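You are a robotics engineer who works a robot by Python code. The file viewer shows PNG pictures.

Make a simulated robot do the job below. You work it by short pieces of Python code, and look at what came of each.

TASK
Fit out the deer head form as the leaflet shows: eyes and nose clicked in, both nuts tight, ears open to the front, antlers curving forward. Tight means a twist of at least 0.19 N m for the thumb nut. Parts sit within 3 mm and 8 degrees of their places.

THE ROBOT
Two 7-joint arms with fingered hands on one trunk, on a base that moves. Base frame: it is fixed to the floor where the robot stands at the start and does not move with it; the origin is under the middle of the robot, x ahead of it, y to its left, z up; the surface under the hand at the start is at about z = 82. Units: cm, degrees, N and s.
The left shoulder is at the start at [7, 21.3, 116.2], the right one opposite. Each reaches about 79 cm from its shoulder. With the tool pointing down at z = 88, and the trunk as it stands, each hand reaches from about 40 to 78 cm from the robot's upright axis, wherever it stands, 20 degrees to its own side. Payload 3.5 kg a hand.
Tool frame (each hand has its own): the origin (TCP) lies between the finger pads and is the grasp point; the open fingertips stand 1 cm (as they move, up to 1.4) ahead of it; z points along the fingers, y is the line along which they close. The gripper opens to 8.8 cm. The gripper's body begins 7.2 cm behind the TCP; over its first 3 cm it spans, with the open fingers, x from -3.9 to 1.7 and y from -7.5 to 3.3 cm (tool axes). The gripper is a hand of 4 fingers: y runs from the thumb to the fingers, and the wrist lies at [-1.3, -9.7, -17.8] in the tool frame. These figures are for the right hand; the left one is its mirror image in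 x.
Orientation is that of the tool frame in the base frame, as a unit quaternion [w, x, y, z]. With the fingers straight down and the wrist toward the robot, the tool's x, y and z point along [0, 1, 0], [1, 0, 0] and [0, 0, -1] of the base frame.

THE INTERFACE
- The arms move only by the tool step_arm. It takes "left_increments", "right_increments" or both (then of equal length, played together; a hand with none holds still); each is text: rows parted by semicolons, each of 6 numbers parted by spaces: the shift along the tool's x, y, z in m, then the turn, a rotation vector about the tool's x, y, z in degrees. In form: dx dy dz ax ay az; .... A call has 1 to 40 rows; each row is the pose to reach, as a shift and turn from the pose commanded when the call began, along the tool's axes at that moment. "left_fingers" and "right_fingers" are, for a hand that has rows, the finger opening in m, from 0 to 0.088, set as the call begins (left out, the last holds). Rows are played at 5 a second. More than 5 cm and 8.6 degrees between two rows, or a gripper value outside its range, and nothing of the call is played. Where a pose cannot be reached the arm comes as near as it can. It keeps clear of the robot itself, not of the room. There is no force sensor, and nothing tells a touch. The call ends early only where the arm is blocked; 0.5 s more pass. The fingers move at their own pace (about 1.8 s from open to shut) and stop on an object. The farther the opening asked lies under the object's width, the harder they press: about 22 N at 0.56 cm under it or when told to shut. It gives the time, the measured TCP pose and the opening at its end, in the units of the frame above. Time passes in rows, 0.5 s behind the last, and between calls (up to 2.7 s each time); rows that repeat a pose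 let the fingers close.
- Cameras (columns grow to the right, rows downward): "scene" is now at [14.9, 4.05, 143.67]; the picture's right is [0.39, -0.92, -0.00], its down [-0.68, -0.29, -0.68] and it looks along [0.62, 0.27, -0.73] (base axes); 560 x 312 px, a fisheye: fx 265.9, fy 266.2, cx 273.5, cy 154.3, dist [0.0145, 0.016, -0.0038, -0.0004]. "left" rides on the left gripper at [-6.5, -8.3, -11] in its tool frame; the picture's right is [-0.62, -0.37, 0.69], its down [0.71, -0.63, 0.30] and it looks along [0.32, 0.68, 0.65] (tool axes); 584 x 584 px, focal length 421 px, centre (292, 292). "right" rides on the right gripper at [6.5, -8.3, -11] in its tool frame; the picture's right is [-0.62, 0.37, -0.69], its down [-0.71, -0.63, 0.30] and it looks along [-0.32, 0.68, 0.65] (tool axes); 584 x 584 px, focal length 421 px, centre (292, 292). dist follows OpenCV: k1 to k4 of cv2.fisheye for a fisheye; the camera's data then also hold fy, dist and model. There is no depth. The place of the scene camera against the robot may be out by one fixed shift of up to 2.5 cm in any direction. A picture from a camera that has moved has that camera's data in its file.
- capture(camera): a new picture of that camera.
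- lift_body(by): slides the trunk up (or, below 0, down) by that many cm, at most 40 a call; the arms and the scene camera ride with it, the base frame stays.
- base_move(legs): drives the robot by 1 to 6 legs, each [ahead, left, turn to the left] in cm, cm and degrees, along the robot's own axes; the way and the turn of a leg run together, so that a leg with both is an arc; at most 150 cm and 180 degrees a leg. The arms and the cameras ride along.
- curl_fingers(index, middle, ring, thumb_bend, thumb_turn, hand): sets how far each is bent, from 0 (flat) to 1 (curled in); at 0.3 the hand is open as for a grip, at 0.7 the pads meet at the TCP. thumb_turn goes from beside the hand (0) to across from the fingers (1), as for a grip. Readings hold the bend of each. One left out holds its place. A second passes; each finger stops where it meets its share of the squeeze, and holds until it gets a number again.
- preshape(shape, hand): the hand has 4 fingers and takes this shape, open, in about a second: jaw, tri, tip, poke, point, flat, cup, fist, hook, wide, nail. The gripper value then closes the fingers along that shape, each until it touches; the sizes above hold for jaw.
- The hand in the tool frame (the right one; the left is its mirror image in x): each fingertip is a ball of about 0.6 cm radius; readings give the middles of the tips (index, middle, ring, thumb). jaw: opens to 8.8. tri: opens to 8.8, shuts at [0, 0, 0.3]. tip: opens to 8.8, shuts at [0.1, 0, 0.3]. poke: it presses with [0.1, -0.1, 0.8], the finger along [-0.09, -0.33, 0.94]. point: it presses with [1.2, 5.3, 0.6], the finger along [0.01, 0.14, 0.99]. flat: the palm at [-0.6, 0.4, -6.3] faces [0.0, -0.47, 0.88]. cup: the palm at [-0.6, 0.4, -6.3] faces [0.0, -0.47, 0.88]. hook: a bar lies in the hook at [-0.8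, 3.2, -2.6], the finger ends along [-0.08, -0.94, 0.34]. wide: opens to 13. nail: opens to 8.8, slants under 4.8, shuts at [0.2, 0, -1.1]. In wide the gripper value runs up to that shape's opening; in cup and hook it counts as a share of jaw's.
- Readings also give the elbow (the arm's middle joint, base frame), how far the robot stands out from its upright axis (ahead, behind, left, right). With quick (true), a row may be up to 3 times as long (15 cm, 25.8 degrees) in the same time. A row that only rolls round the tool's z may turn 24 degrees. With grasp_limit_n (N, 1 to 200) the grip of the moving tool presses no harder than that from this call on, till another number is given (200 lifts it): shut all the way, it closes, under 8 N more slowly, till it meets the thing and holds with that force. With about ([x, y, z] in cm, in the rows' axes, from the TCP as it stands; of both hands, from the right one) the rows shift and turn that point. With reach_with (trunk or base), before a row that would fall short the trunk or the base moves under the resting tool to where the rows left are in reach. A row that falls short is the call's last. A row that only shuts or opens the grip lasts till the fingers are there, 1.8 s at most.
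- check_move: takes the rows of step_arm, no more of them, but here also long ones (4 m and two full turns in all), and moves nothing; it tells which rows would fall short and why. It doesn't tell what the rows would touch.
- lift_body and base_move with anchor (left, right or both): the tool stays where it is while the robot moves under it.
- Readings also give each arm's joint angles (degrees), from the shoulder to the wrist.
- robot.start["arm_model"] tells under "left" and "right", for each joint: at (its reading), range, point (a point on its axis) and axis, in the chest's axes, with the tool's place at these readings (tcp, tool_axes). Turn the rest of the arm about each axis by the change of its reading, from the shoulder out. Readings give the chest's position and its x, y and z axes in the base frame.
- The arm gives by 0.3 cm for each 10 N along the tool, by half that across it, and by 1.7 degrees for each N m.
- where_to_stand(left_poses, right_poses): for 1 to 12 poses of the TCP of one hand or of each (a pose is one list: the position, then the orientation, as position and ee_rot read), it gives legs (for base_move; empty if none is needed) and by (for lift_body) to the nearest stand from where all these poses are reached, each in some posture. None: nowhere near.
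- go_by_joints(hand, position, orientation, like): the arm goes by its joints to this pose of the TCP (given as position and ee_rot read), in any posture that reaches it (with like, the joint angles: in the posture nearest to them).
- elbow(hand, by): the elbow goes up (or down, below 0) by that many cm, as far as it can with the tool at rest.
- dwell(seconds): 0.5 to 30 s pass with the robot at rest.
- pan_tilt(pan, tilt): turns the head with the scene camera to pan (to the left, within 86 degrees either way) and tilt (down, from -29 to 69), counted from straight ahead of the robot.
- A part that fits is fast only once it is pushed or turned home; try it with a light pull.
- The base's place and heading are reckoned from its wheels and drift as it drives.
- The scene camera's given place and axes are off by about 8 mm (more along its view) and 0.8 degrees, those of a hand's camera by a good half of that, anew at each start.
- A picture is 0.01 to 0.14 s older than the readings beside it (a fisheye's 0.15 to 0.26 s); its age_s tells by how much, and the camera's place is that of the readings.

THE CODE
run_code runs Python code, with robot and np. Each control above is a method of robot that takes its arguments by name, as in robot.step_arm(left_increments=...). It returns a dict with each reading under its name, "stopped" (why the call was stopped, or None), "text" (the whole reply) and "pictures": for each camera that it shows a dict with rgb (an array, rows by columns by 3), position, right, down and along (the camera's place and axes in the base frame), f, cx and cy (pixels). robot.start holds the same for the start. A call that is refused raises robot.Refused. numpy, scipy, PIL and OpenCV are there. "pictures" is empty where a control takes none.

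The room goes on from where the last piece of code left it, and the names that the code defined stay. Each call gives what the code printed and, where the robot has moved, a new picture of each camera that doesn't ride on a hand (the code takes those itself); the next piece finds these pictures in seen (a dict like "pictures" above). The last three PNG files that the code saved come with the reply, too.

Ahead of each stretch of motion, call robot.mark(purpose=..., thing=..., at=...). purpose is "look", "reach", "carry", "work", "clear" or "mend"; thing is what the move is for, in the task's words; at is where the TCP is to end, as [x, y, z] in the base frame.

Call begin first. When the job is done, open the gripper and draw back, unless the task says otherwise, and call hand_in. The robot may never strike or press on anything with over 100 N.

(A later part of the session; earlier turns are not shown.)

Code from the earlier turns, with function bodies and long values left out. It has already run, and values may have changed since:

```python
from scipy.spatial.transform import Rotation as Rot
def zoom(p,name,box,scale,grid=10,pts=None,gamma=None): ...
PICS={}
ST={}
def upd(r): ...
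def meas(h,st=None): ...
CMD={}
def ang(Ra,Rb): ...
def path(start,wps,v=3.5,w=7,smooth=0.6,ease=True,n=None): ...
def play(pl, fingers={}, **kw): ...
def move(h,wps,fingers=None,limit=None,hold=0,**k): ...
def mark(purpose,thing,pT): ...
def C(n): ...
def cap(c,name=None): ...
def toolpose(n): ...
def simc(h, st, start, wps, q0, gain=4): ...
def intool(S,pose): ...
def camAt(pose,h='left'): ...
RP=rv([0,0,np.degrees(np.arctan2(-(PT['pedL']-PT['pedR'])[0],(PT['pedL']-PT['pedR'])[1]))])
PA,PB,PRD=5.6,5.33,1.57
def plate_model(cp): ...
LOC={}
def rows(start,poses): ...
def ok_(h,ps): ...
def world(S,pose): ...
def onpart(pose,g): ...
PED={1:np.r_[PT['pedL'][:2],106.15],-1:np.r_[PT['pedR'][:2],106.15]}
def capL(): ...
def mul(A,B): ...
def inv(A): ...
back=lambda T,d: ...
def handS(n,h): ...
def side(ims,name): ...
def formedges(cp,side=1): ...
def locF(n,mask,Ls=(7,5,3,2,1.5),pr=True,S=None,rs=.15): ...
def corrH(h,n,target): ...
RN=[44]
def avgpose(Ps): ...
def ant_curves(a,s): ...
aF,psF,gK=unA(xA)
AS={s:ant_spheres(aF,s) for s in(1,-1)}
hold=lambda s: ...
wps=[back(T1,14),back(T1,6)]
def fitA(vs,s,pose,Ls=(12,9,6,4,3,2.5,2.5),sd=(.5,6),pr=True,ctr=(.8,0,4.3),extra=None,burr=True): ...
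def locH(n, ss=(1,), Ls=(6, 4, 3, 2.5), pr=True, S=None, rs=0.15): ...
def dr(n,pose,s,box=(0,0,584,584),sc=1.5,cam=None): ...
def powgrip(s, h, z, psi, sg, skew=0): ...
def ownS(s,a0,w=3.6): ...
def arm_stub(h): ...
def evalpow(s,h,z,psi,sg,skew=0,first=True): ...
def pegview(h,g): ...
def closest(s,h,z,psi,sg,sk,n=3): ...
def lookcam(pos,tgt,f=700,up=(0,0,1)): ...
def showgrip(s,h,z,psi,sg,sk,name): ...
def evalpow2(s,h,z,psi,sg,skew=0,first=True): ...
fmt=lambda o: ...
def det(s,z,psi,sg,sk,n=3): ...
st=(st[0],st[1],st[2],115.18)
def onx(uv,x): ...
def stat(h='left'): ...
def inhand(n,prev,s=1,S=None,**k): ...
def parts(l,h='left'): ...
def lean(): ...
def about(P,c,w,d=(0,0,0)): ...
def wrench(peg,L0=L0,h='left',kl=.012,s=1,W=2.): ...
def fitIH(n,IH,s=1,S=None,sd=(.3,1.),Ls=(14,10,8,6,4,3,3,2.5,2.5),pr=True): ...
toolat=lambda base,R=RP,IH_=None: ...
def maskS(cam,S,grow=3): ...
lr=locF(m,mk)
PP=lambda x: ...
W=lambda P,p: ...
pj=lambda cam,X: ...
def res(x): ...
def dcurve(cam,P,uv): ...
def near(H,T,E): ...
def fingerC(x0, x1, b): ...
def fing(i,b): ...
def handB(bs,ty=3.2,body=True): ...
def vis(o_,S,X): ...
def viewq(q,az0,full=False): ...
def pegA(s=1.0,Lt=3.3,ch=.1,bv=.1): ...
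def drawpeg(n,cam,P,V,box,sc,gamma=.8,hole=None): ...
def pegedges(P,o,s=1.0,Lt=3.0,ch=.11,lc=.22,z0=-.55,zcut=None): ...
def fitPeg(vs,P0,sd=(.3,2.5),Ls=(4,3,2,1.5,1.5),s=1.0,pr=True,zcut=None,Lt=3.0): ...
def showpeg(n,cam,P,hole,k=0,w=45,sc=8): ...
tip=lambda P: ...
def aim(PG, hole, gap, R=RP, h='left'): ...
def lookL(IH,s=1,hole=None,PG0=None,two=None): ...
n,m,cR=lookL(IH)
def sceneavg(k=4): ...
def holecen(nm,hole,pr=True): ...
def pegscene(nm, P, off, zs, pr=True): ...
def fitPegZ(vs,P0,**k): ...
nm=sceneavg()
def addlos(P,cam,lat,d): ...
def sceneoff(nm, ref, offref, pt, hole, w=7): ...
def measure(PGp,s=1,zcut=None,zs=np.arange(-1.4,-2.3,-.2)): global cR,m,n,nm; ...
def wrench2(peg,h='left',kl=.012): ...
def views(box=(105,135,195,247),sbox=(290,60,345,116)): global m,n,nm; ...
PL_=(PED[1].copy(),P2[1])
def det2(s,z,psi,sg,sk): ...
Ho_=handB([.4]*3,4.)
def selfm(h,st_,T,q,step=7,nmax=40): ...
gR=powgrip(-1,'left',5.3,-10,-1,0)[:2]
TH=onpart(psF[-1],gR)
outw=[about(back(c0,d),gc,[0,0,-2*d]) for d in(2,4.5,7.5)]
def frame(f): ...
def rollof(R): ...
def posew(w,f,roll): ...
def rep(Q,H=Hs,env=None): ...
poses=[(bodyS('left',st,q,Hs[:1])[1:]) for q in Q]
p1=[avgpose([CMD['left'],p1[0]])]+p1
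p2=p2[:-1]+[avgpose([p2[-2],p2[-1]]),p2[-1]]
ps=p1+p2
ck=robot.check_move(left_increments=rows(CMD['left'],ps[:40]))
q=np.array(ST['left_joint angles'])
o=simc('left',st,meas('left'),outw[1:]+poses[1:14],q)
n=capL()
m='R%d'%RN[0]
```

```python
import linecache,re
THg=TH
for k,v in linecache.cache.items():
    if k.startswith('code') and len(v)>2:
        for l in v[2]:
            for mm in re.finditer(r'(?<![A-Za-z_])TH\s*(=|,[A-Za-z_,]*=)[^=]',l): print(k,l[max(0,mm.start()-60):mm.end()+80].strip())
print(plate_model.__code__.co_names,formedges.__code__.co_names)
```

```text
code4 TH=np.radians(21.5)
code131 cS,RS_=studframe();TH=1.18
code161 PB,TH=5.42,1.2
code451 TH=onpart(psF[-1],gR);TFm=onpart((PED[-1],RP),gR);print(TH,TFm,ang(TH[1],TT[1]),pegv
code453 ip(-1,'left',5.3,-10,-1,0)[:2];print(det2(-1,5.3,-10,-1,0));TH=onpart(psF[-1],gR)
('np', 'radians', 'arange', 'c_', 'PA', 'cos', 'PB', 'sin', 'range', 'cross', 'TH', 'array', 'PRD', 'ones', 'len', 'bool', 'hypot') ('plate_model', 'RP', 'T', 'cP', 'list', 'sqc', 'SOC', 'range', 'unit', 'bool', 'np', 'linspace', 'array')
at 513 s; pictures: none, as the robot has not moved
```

```python
TH=1.2
import ast,types,dis
asg=set()
for k,v in linecache.cache.items():
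    if re.fullmatch(r'code\d+',k) and int(k[4:])>=399:
        try: t=ast.parse(''.join(x if x.endswith('\n') else x+'\n' for x in v[2]))
        except Exception as e: continue
        def walk(nd):
            for ch in ast.iter_child_nodes(nd):
                if isinstance(ch,ast.FunctionDef): asg.add(ch.name);continue
                if isinstance(ch,(ast.Lambda,ast.ListComp,ast.GeneratorExp,ast.DictComp)): continue
                if isinstance(ch,ast.Name) and isinstance(ch.ctx,ast.Store): asg.add(ch.id)
                walk(ch)
        walk(t)
def gl(co): return {i.argval for i in dis.get_instructions(co) if i.opname=='LOAD_GLOBAL'}|set().union(*[gl(c) for c in co.co_consts if isinstance(c,types.CodeType)])
need=['locF','formedges','plate_model','locH','blkedges','fitA','ant_sil','ant_curves','handS','hand3','hand2','cap','capL','fuse','C','camT','camAt','TC','toolpose','proj','play','move','path','mark','bodyS','simc','ik','fk','clear','zoom','side','edge_search','edge_search2','sphere_outline','meas','upd','comfy','optpath3','make_sdf','onpart','back','mind','avgpose','sqc']
for f_ in need:
    F_=globals().get(f_)
    if isinstance(F_,types.FunctionType):
        x=gl(F_.__code__)&asg
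        if x: print(f_,F_.__code__.co_filename,x)
lr=locF(m,maskS(C(m),np.vstack([world(handS(m,'right'),toolpose(m)),world(AS[1][:8],PL_)])));cR=camAt(lr,'right')
PAL=fitA([(m,cR,world(handS(m,'right'),toolpose(m)))],1,PL_,Ls=(6,4,3,2.5,2.5),sd=(.1,2),ctr=(0,0,0));print(PAL[0]-PED[1],Rot.from_matrix(PAL[1]@RP.T).as_rotvec()*57.3)
side([zoom(PICS[m],None,(105,160,195,260),8,0,gamma=.7),dr(m,PAL,1,(20,0,240,250),3.2,cR)],'a.png')
lh=locH(n,(-1,))
nm=sceneavg();REF2=nm;OFF2=holecen(nm,PED[-1])
wps=poses[14:16]+[back(THg,8),back(THg,5)];q=np.array(ST['left_joint angles']);o=simc('left',st,meas('left'),wps+[THg],q);rep([x for x,e in o]);print(max(e for x,e in o))
```

```text
plate_model code160 {'TH', 'PA'}
R67 [21 36 36 12 20 26] med [0.07, 0.71, 0.2, 0.23, 0.25, 0.26] shift [-0.12 -0.2   0.11 -0.24  0.16  0.01] sd [0.06 0.05 0.03]
[252] med px [0.37] d [ 0.01  0.14 -0.07  0.32  0.2  -1.02] sd [0.04 0.04 0.01 0.12 0.17 0.2 ]
[ 0.01  0.14 -0.07] [-0.31 -0.78  0.69]
L181 176 53 med px 0.30 shift [ 0.19 -0.04 -0.06  0.   -0.05 -0.11] sd [0.02 0.01 0.02]
hole px [343.22  93.21] offset [-0.26 -0.26] rms 6.2 [176.2  89.8   0.4  -0.2  -0.4]
[ 135.   33.  -51.  106.  -34.   36. -107.] [64.7 12.2 94.2] antR 4.3 [ 40.  -5. 131.] [ 49.   6. 106.]
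[ 132.   34.  -51.  104.  -38.   37. -113.] [65.8 11.6 93.5] antR 3.9 [ 41.  -4. 129.] [ 50.   6. 104.]
[ 128.   35.  -50.  101.  -42.   37. -119.] [67.  10.9 92.7] antR 3.6 [ 42.  -4. 128.] [ 50.   6. 103.]
[ 125.   36.  -49.   97.  -46.   37. -125.] [68.2 10.1 92.1] antR 3.4 [ 42.  -4. 126.] [ 51.   6. 102.]
[ 121.   37.  -48.   94.  -50.   37. -131.] [69.4  9.2 91.6] antR 3.3 [ 43.  -4. 125.] [ 52.   6. 101.]
[ 117.   37.  -46.   90.  -53.   36. -136.] [70.7  8.1 91.2] antR 3.3 [ 43.  -5. 124.] [ 53.   6. 101.]
[ 114.   37.  -46.   86.  -57.   36. -140.] [71.9  6.9 91. ] antblk 2.6 [ 44.  -5. 122.] [ 54.   7. 100.]
[ 110.   38.  -44.   81.  -59.   35. -143.] [73.3  5.9 90.8] antblk 2.0 [ 44.  -5. 121.] [55.  7. 99.]
[ 107.   39.  -42.   73.  -57.   33. -142.] [75.4  5.6 90.6] antblk 1.7 [ 44.  -4. 120.] [57.  7. 99.]
[ 103.   41.  -39.   62.  -53.   29. -135.] [78.3  6.4 90.3] antblk 1.2 [ 44.  -4. 118.] [60.  8. 99.]
[  98.   43.  -35.   51.  -50.   25. -129.] [80.6  7.1 90.2] antR -0.1 [ 44.  -3. 116.] [62.  9. 98.]
[  95.   44.  -33.   45.  -48.   23. -126.] [81.5  7.3 90.1] antR -0.5 [ 44.  -2. 115.] [63.  9. 98.]
0.013279696112597755
at 513 s; pictures: a.png
```

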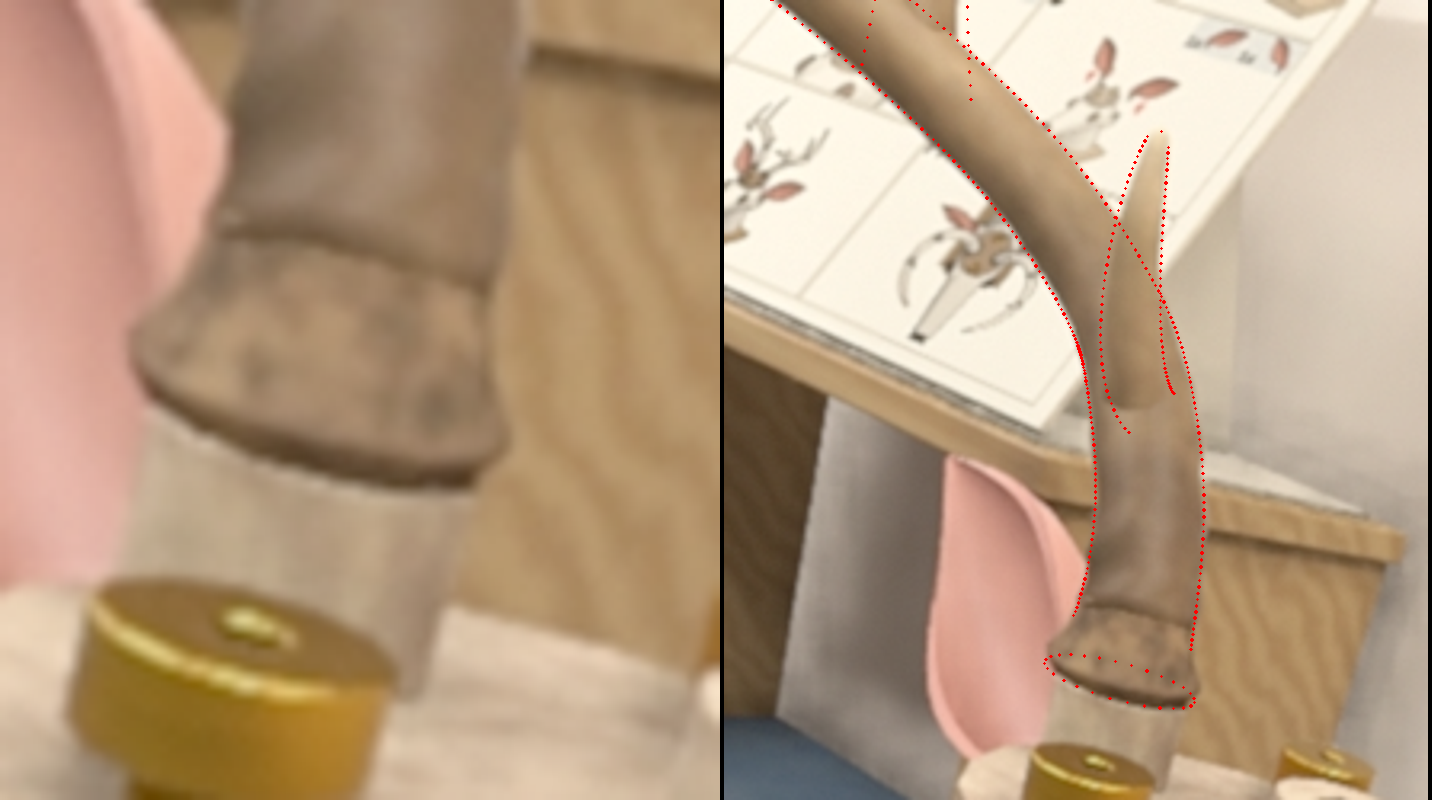

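```python
dT=toolpose(n)[0]-lh[0];dT=np.array(dT)*.9;adj=lambda T:(T[0]+dT+(CMD['left'][0]-toolpose(n)[0]),T[1])
wps=[adj(T) for T in poses[14:16]+[back(THg,7.5),back(THg,1.5)]];ps=path(CMD['left'],wps,v=2.2,w=5);ok_('left',ps)
A_R=world(np.vstack([[[0,0,.55,1.75]]]+ant_curves(aF,-1)),psF[-1]);print([near(Ho_,(p-dT,R),A_R)[0] for p,R in ps])
r=play({'left':ps},{'left':None});stat();print(lean())
n=capL();lh=locH(n,(-1,));fR=fitA([(n,C(n),world(handS(n,'left'),toolpose(n)))],-1,mul(toolpose(n),mul(inv(lh),psF[-1])),Ls=(8,6,4,3,3,2.5,2.5),sd=(.3,.5))
ptR=np.array([1.05,-1.8,5.3]);print('beam in tool',intool(np.array([[*(fR[0]+fR[1]@ptR),0]]),toolpose(n)),'wanted',intool(np.array([[*ptR,0]]),gR),fR[0])
dr(n,fR,-1).save('a.png')
```

```text
[3.44, 3.18, 3.05, 3.0, 2.93, 2.89, 2.42, 1.98, 1.84, 2.03, 2.24, 1.99, 1.85, 0.66, 0.18]
left at [79.99  7.07 90.2 ] err [-0.04  0.17 -0.02] rot err [ 0.22 -0.26  0.07] open 7.05 q [99.9, 42.1, -37.4, 54.7, -51.4, 27.2, -130.8]
516.9 [0.39, 0.39, 0.39, 0.37, 0.99] [[-0.52, 4.08, 0.24], [0.85, 4.04, 0.31], [2.36, 4.05, -0.04], [-0.03, -4.1, 0.32]] defl [-0.04  0.17 -0.02] [ 0.22 -0.26  0.07]
[0.24 0.  ]
L182 75 18 med px 0.52 shift [ 0.13 -0.12 -0.04 -0.05  0.01 -0.05] sd [0.02 0.02 0.02]
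[62] med px [0.85] d [-0.18  0.08  0.13 -0.18  0.13 -0.08] sd [0.04 0.03 0.03 0.31 0.37 0.47]
beam in tool [[ 0.9  -0.2  -3.61  0.  ]] wanted [[ 0.83 -0.07 -4.96  0.  ]] [75.67  7.44 86.  ]
at 517 s; pictures: scene, a.png
```

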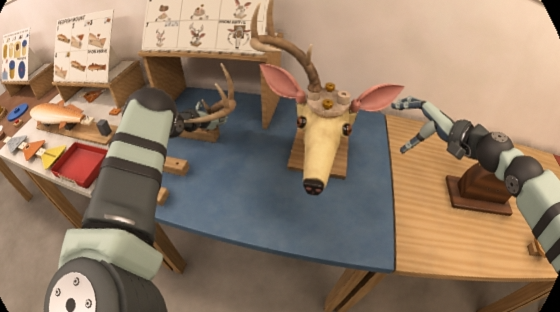

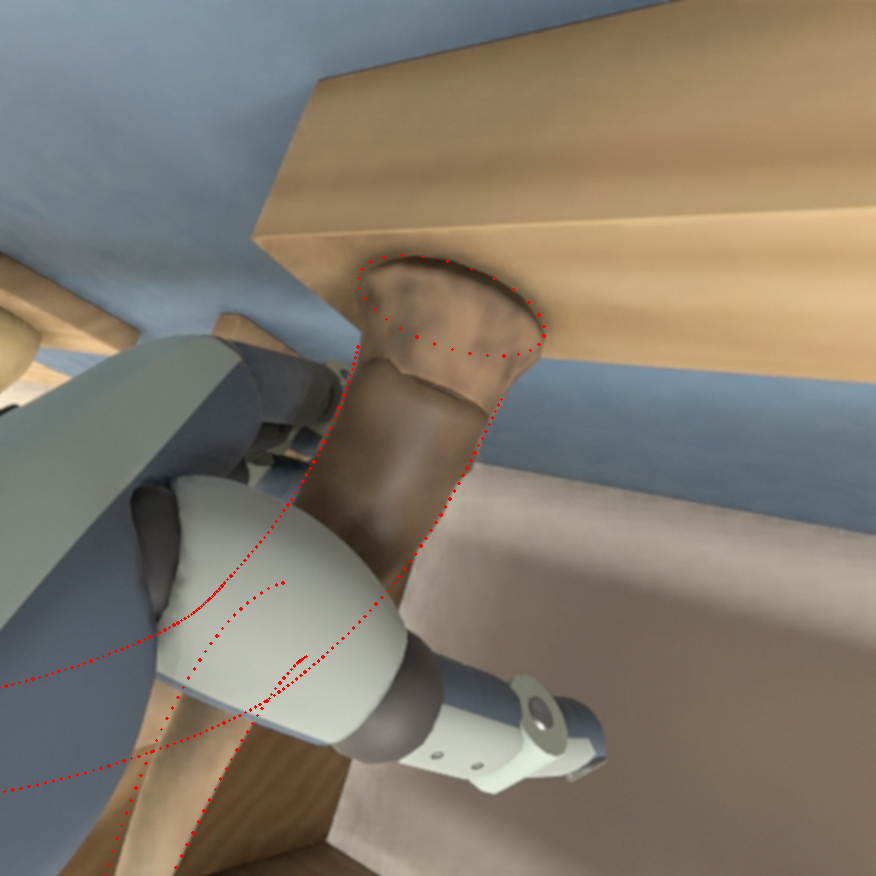

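```python
fH=mul(toolpose(n),mul(inv(lh),psF[-1]));fm=avgpose([fR,fH]);print(fH[0],fR[0]);LOC[n]=toolpose(n);L0R=lean().copy();RB=np.array([.1,-.1,.05])
r=move('left',[corrH('left',n,onpart(fm,gR))],v=.45,w=3,fingers=4.5);stat();print(lean())
n=capL();lh=locH(n,());fR=fitA([(n,C(n),world(handS(n,'left'),toolpose(n)))],-1,fm,Ls=(8,6,4,3,3,2.5,2.5),sd=(.3,.5))
print('beam in tool',intool(np.array([[*(fR[0]+fR[1]@ptR),0]]),toolpose(n)),fR[0],Rot.from_matrix(fR[1]@psF[-1][1].T).as_rotvec()*57.3)
dr(n,fR,-1).save('a.png')
```

```text
[75.85  7.37 85.87] [75.67  7.44 86.  ]
left at [81.3   7.46 90.1 ] err [-0.09  0.15 -0.07] rot err [ 0.28 -0.11 -0.12] open 4.39 q [96.4, 43.6, -35.1, 47.0, -49.4, 23.9, -126.3]
518.3 [0.5, 0.5, 0.49, 0.5, 1.0] [[-0.43, 2.73, 0.28], [0.92, 2.75, 0.34], [2.35, 3.01, 0.0], [0.03, -2.9, 0.35]] defl [-0.09  0.15 -0.07] [ 0.28 -0.11 -0.12]
[0.23 0.01]
L183 16 16 med px 0.12 shift [ 0.09  0.03  0.04 -0.04  0.02  0.02] sd [0.05 0.09 0.03]
[40] med px [1.09] d [-0.05 -0.01  0.04 -0.04 -0.27  0.02] sd [0.05 0.04 0.04 0.41 0.45 0.49]
beam in tool [[ 0.89 -0.19 -5.    0.  ]] [75.73  7.38 85.97] [-0.08 -0.22  0.03]
at 518 s; pictures: scene, a.png
```

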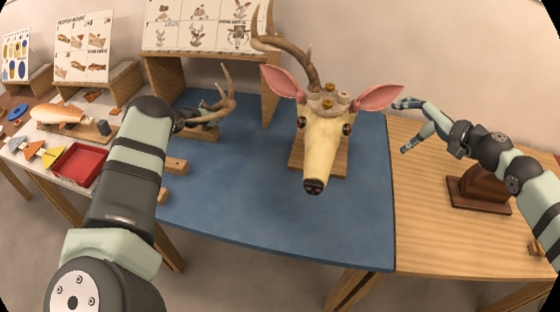

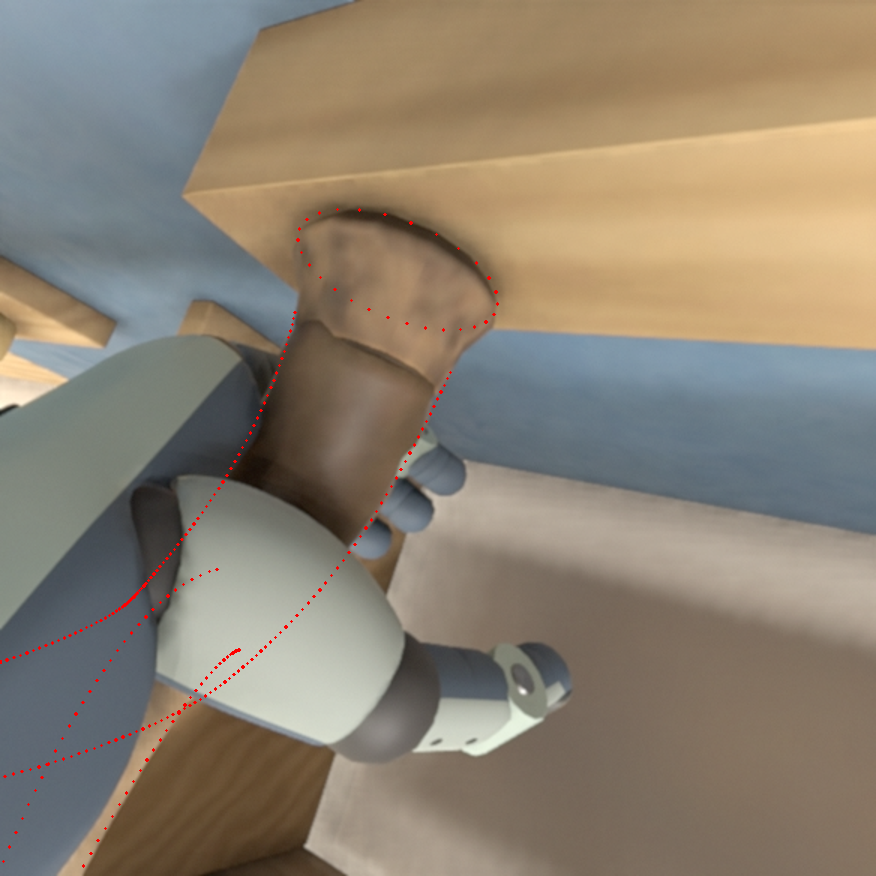

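```python
LB=lean().copy();RB=np.array([.2,-.17,-.03]);nA=n;PCR=np.array([75.8,7.37,84.4])
r=upd(robot.curl_fingers(index=1,middle=1,ring=1,hand='left'));stat()
r=upd(robot.dwell(seconds=1.3));stat();wrench2(PCR)
n=capL();side([zoom(PICS[k],None,(0,0,584,584),1.5,0,gamma=.7) for k in(nA,n)],'a.png')
```

```text
519.7 [0.81, 0.83, 0.81, 0.57, 1.0] [[-0.14, -1.21, -1.29], [0.74, -1.21, -1.94], [2.09, -1.1, -1.86], [0.03, -2.9, 0.35]] defl [0.08 0.22 0.01] [ 0.35 -0.29 -0.1 ]
521.0 [0.86, 0.94, 0.94, 0.4, 1.0] [[-0.27, -2.08, -2.06], [0.85, -1.33, -3.92], [1.88, -1.97, -4.42], [0.03, -2.9, 0.35]] defl [ 0.23 -0.03 -0.19] [ 0.47 -0.29  0.15]
F [ 1.7 -3.6 -5.2] Mpeg [ 0.35  0.28 -0.1 ]
at 521 s; pictures: scene, a.png
```

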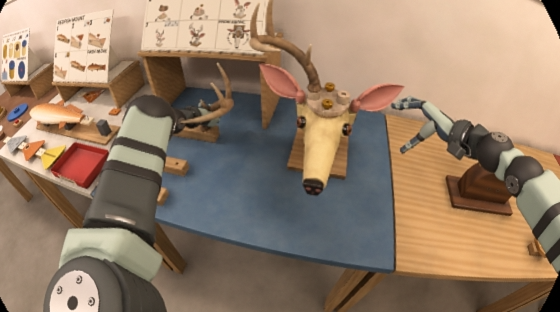

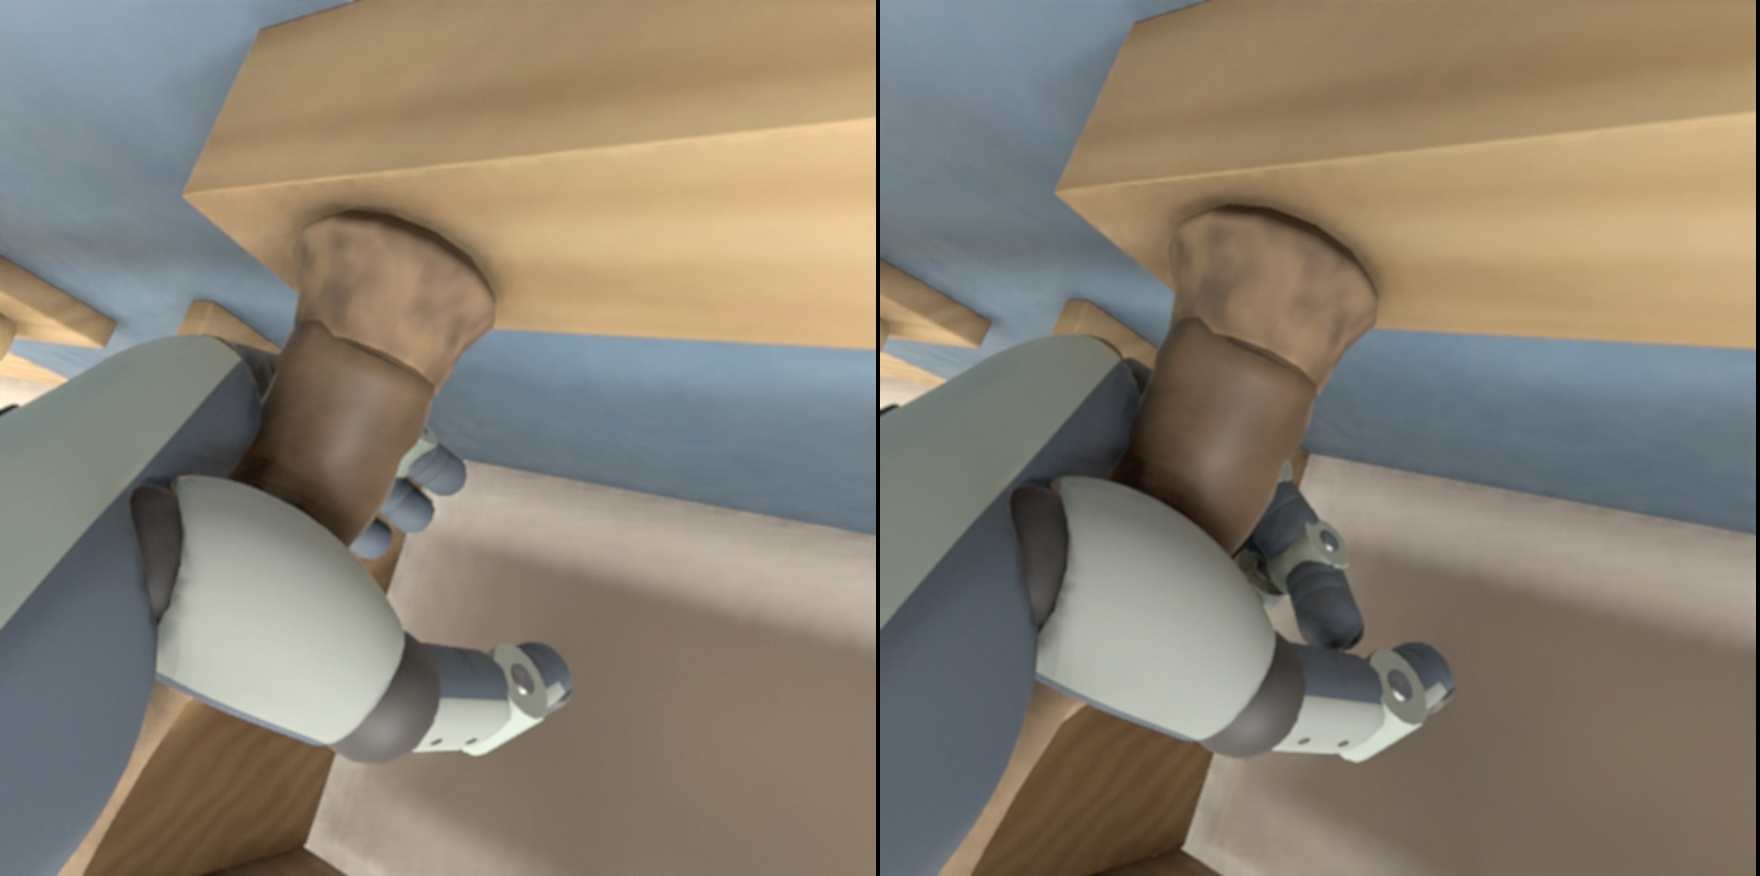

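```python
nA=n;mark('carry','right antler',CMD['left'][0]+[0,0,4.5])
T1=about(CMD['left'],PCR,[1.0,1.1,0],[.05,-.03,.1]);T2=about(T1,PCR,[.1,.2,0],[0,0,.55])
r=move('left',[T1,T2],v=.25,w=.7);stat();wrench2(PCR)
n=capL();side([zoom(PICS[k],None,(0,0,584,584),1.5,0,gamma=.7) for k in(nA,n)],'a.png')
```

```text
left at [81.65  7.25 90.39] err [ 0.08  0.09 -0.3 ] rot err [ 0.66 -0.98 -0.12] open 1.04 q [97.7, 42.5, -36.3, 48.1, -48.4, 23.3, -126.6]
522.6 [0.86, 0.96, 0.95, 0.41, 1.0] [[-0.27, -2.08, -2.06], [0.83, -1.07, -4.17], [1.92, -2.04, -4.54], [0.03, -2.9, 0.35]] defl [ 0.08  0.09 -0.3 ] [ 0.66 -0.98 -0.12]
F [  0.4  -0.9 -10.7] Mpeg [ 0.36  0.11 -0.1 ]
at 523 s; pictures: scene, a.png
```

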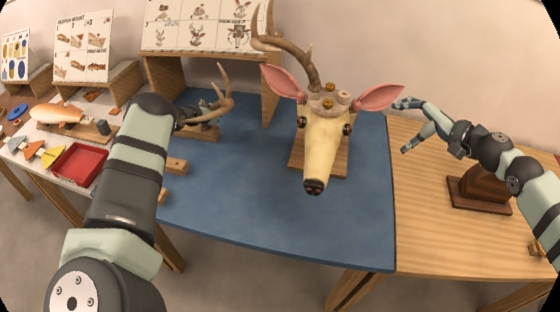

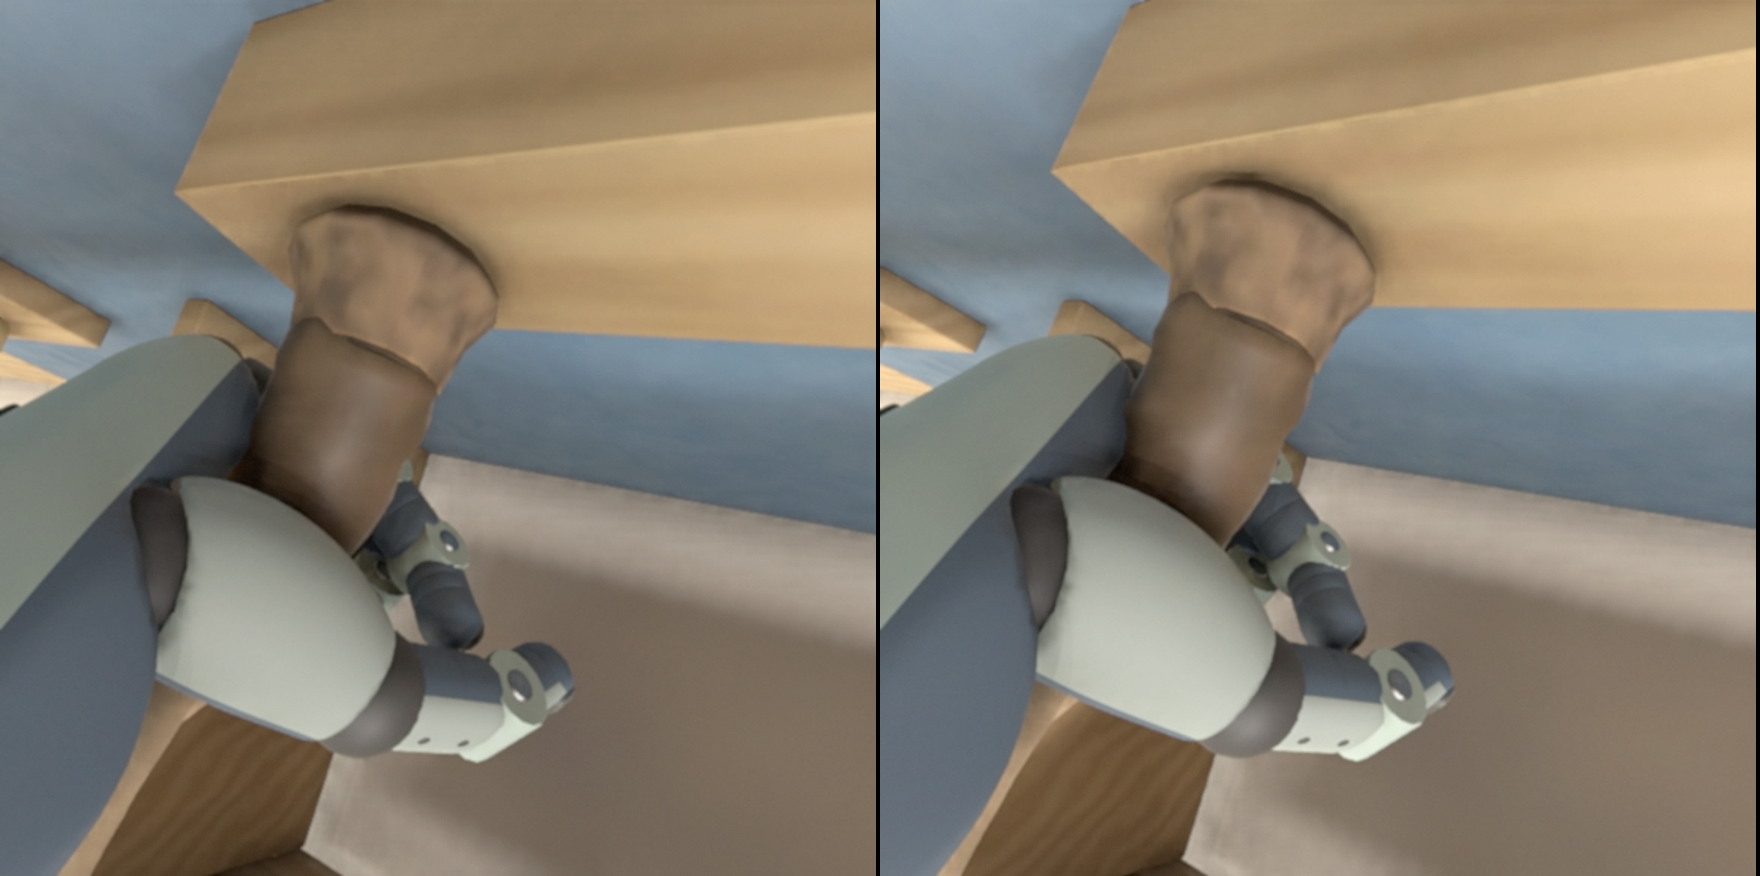

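```python
nA=n
r=move('left',[about(CMD['left'],PCR,[1.5,.5,-.1],[0,0,.05])],v=.2,w=.6);stat();wrench2(PCR)
n=capL();side([zoom(PICS[k],None,(0,0,584,584),1.5,0,gamma=.7) for k in(nA,n)],'a.png')
```

```text
left at [81.83  7.29 90.62] err [ 0.2   0.3  -0.06] rot err [ 0.32 -0.75 -0.07] open 1.08 q [98.5, 41.6, -37.2, 49.0, -47.8, 22.8, -126.9]
523.9 [0.86, 0.96, 0.96, 0.41, 1.0] [[-0.33, -2.08, -2.14], [0.76, -1.13, -4.33], [1.95, -2.04, -4.68], [0.03, -2.9, 0.35]] defl [ 0.2   0.3  -0.06] [ 0.32 -0.75 -0.07]
F [ 0.4 -0.8 -7.6] Mpeg [ 0.14  0.09 -0.07]
at 524 s; pictures: scene, a.png
```

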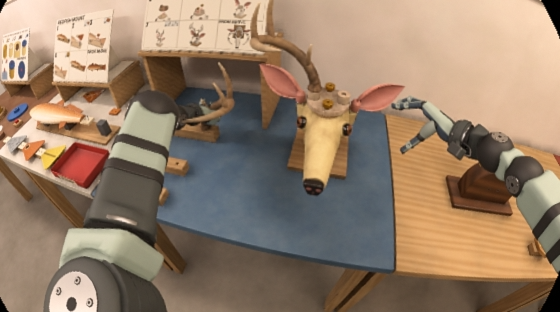

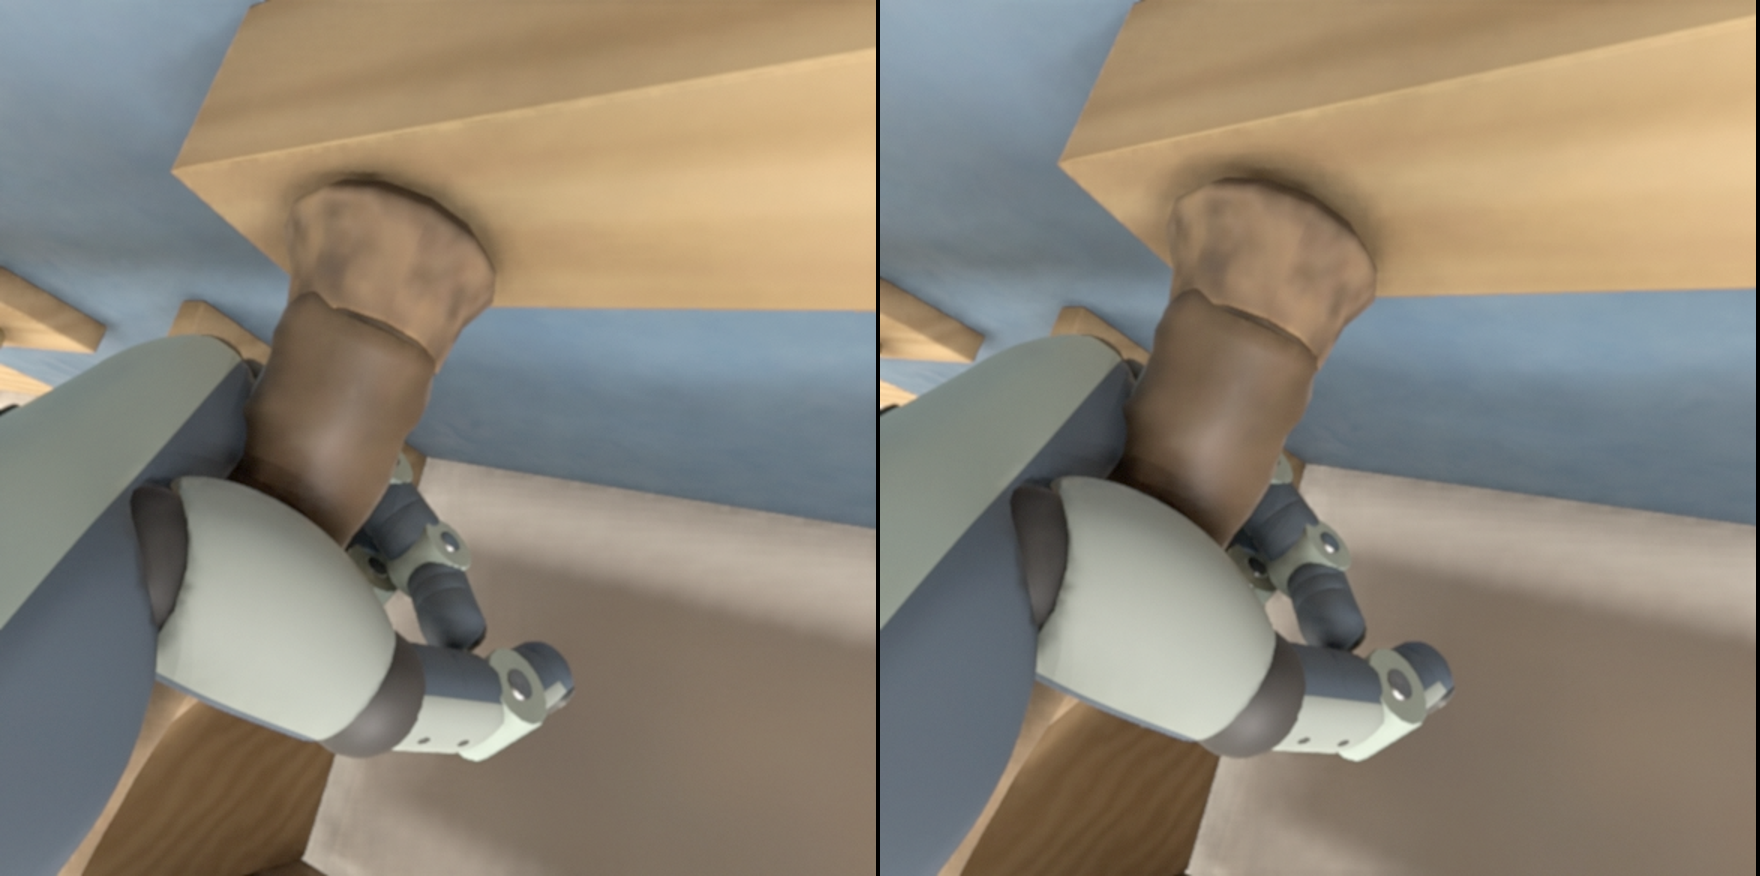

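```python
nA=n
r=move('left',[about(CMD['left'],PCR,[.3,.3,-.1],[0,0,1.0])],v=.3,w=.6);stat();wrench2(PCR+[0,0,.6])
n=capL();side([zoom(PICS[k],None,(0,0,584,584),1.5,0,gamma=.7) for k in(nA,n)],'a.png')
```

```text
left at [81.71  7.05 91.58] err [ 0.05  0.1  -0.07] rot err [ 0.44 -0.34 -0.34] open 1.08 q [101.1, 40.9, -39.3, 50.7, -48.7, 21.6, -127.3]
526.0 [0.86, 0.96, 0.99, 0.41, 1.0] [[-0.33, -2.08, -2.14], [0.79, -1.2, -4.31], [1.97, -1.8, -5.2], [0.03, -2.9, 0.35]] defl [ 0.05  0.1  -0.07] [ 0.44 -0.34 -0.34]
F [ 0.2 -0.5 -7.2] Mpeg [ 0.21  0.3  -0.21]
at 526 s; pictures: scene, a.png
```

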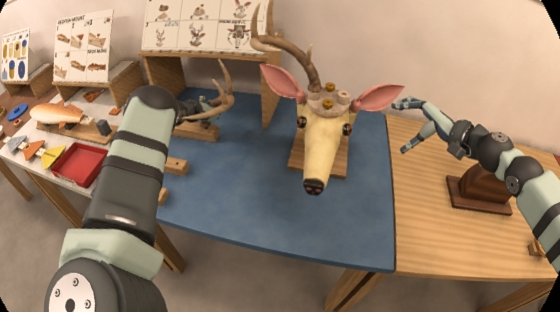

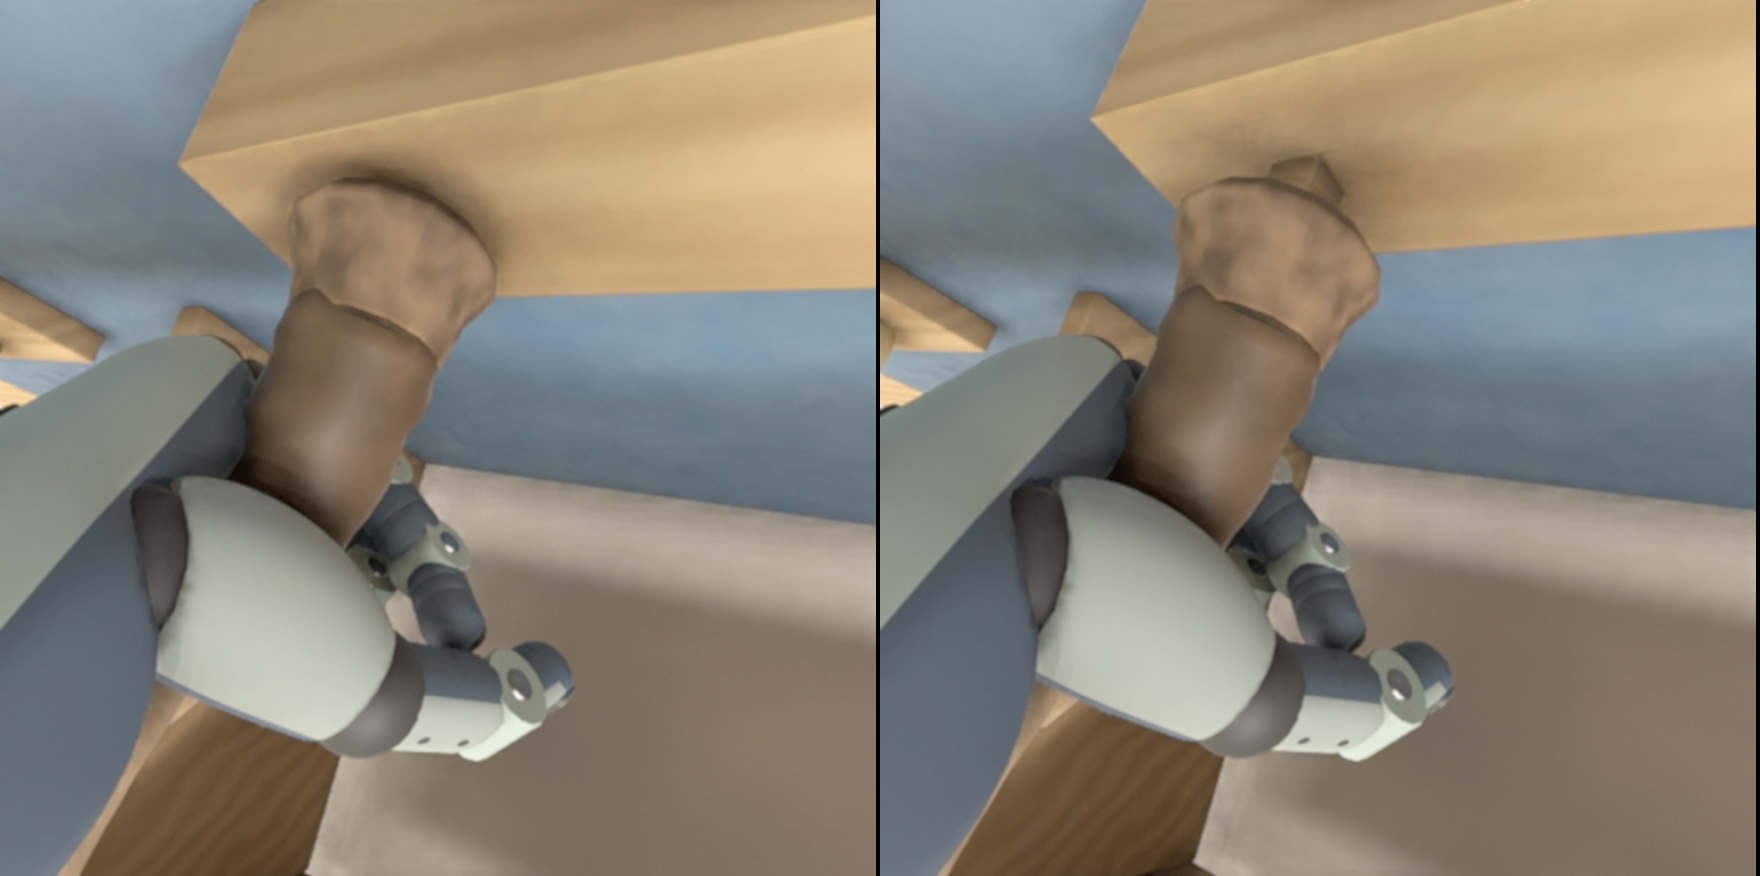

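```python
nA=n;NEUTR=(n,toolpose(n))
r=move('left',[about(CMD['left'],PCR+[0,0,.6],[.2,.5,-.5],[0,0,1.2])],v=.4,w=.6);stat();wrench2(PCR+[0,0,1.2])
n=capL();side([zoom(PICS[k],None,(0,0,584,584),1.5,0,gamma=.7) for k in(nA,n)],'a.png')
```

```text
left at [81.8   6.96 92.45] err [ 0.08  0.09 -0.34] rot err [ 0.43 -0.41  0.14] open 1.18 q [103.4, 40.0, -41.0, 52.7, -49.1, 21.1, -127.7]
527.1 [0.87, 0.96, 1.0, 0.41, 1.0] [[-0.38, -2.19, -2.3], [0.79, -1.1, -4.27], [1.98, -1.71, -5.2], [0.03, -2.9, 0.35]] defl [ 0.08  0.09 -0.34] [ 0.43 -0.41  0.14]
F [  0.4  -0.9 -13.7] Mpeg [0.28 0.63 0.05]
at 527 s; pictures: scene, a.png
```

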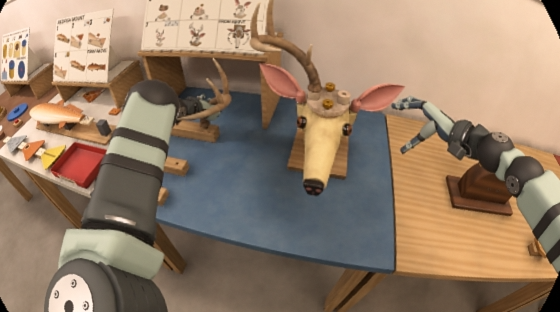

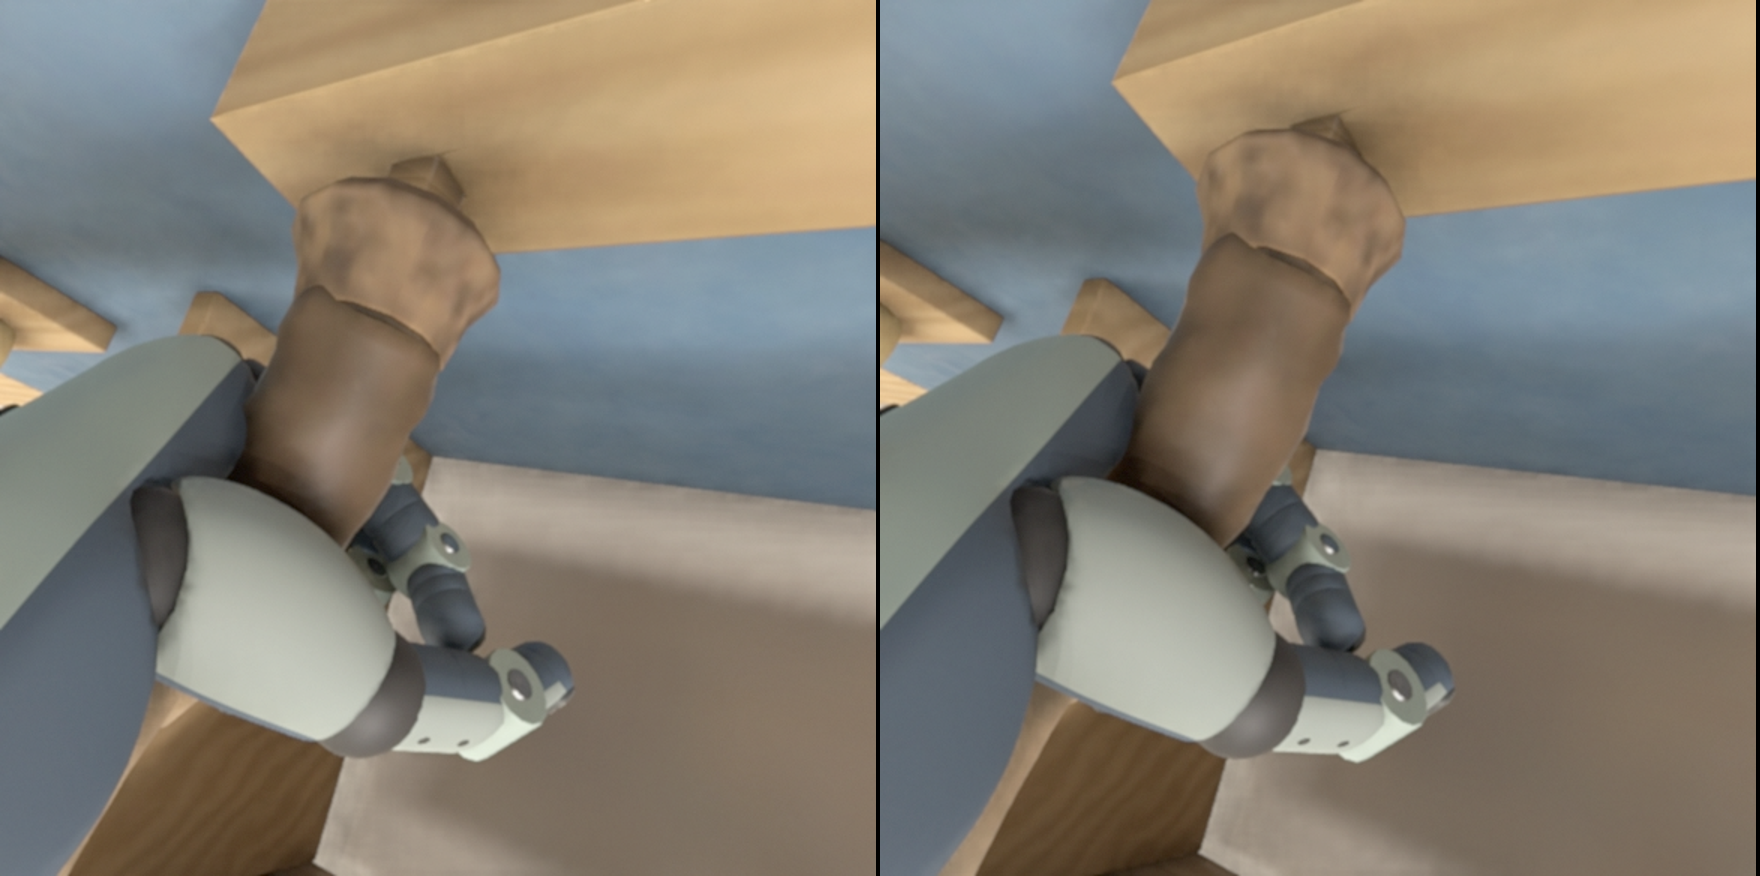

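```python
nA=n
r=move('left',[about(CMD['left'],PCR+[0,0,.6],[.5,1.7,0],[0,0,0])],v=.2,w=.6);stat();wrench2(PCR+[0,0,.7])
n=capL();side([zoom(PICS[k],None,(0,0,584,584),1.5,0,gamma=.7) for k in(nA,n)],'a.png')
```

```text
left at [81.82  6.79 92.52] err [-0.13 -0.01 -0.09] rot err [ 0.58 -1.1  -0.11] open 1.17 q [103.2, 39.7, -41.3, 51.5, -48.8, 19.4, -126.7]
528.4 [0.87, 0.97, 1.0, 0.41, 1.0] [[-0.38, -2.19, -2.3], [0.79, -1.1, -4.27], [1.98, -1.71, -5.2], [0.03, -2.9, 0.35]] defl [-0.13 -0.01 -0.09] [ 0.58 -1.1  -0.11]
F [ -0.3   0.6 -13.4] Mpeg [ 0.3   0.16 -0.02]
at 528 s; pictures: scene, a.png
```

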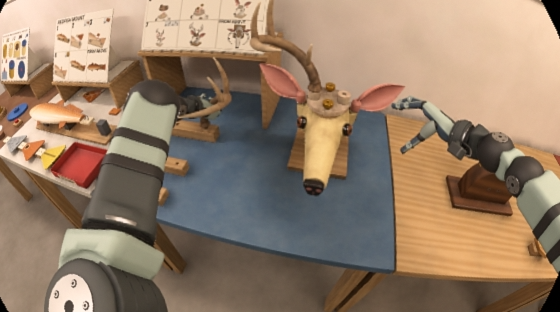

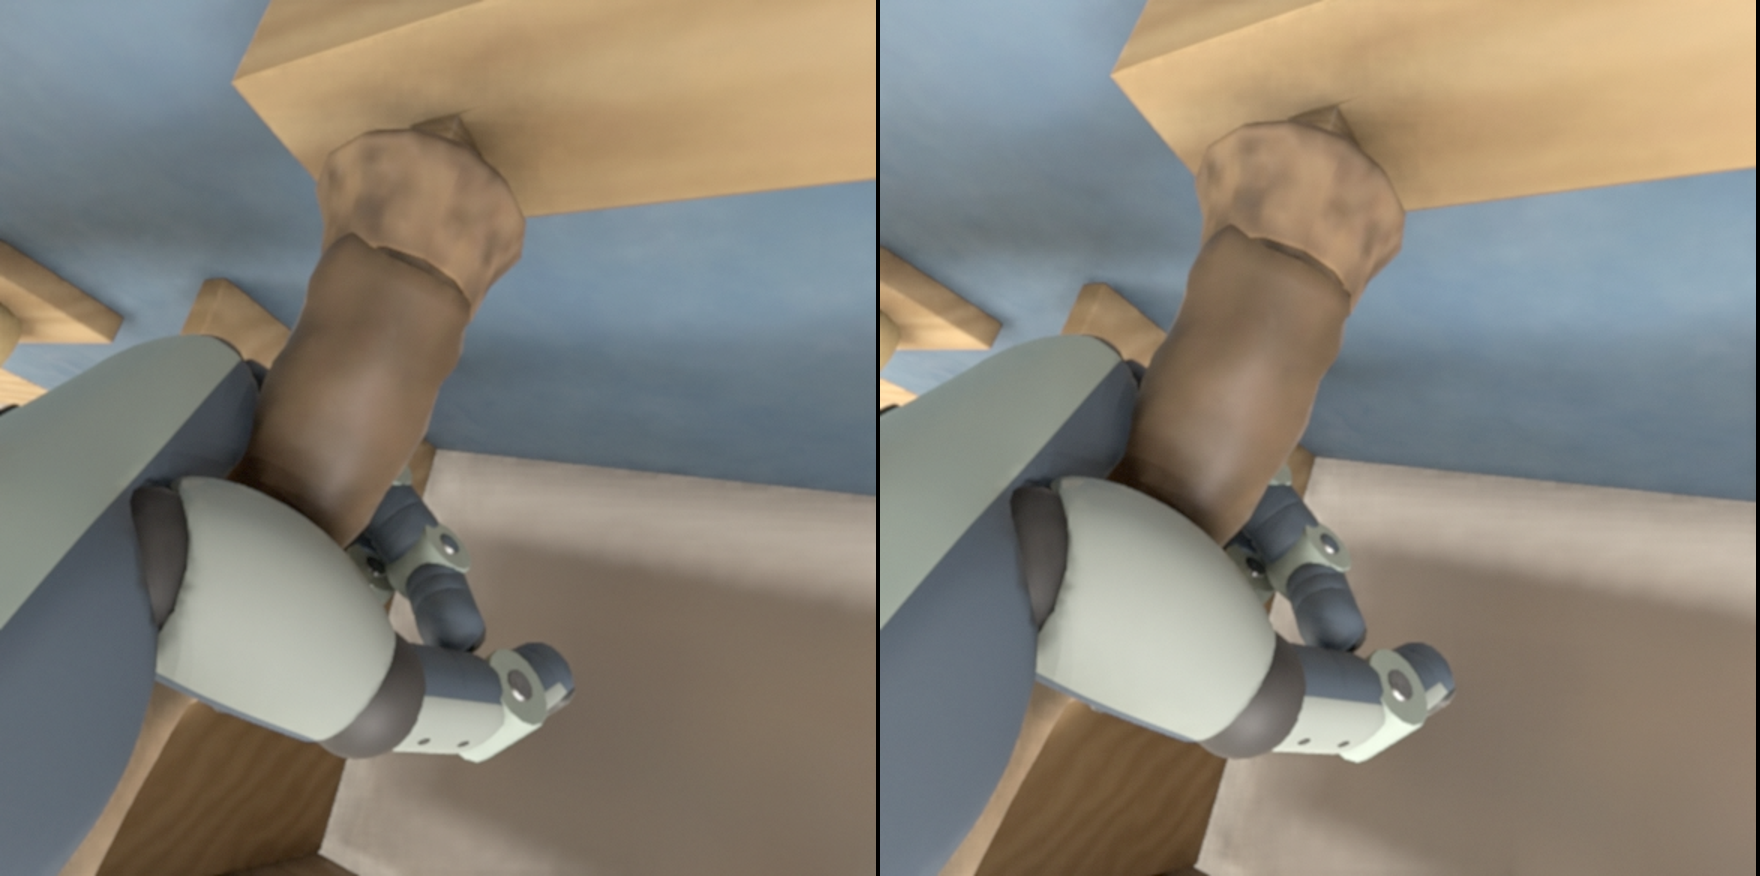

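```python
nA=n
r=move('left',[about(CMD['left'],PCR+[0,0,.6],[1.3,1.2,0],[0,0,-.05])],v=.2,w=.6);stat();wrench2(PCR+[0,0,.7])
n=capL();side([zoom(PICS[k],None,(0,0,584,584),1.5,0,gamma=.7) for k in(nA,n)],'a.png')
```

```text
left at [82.16  6.55 92.55] err [ 0.06 -0.08  0.13] rot err [ 0.04 -0.17 -0.1 ] open 1.19 q [103.1, 39.2, -41.6, 49.9, -48.0, 16.3, -124.8]
529.4 [0.87, 0.97, 1.0, 0.41, 1.0] [[-0.4, -2.33, -2.32], [0.86, -1.14, -4.39], [1.98, -1.71, -5.2], [0.03, -2.9, 0.35]] defl [ 0.06 -0.08  0.13] [ 0.04 -0.17 -0.1 ]
F [ 0.3 -0.6 -3. ] Mpeg [-0.02  0.19 -0.08]
at 529 s; pictures: scene, a.png
```

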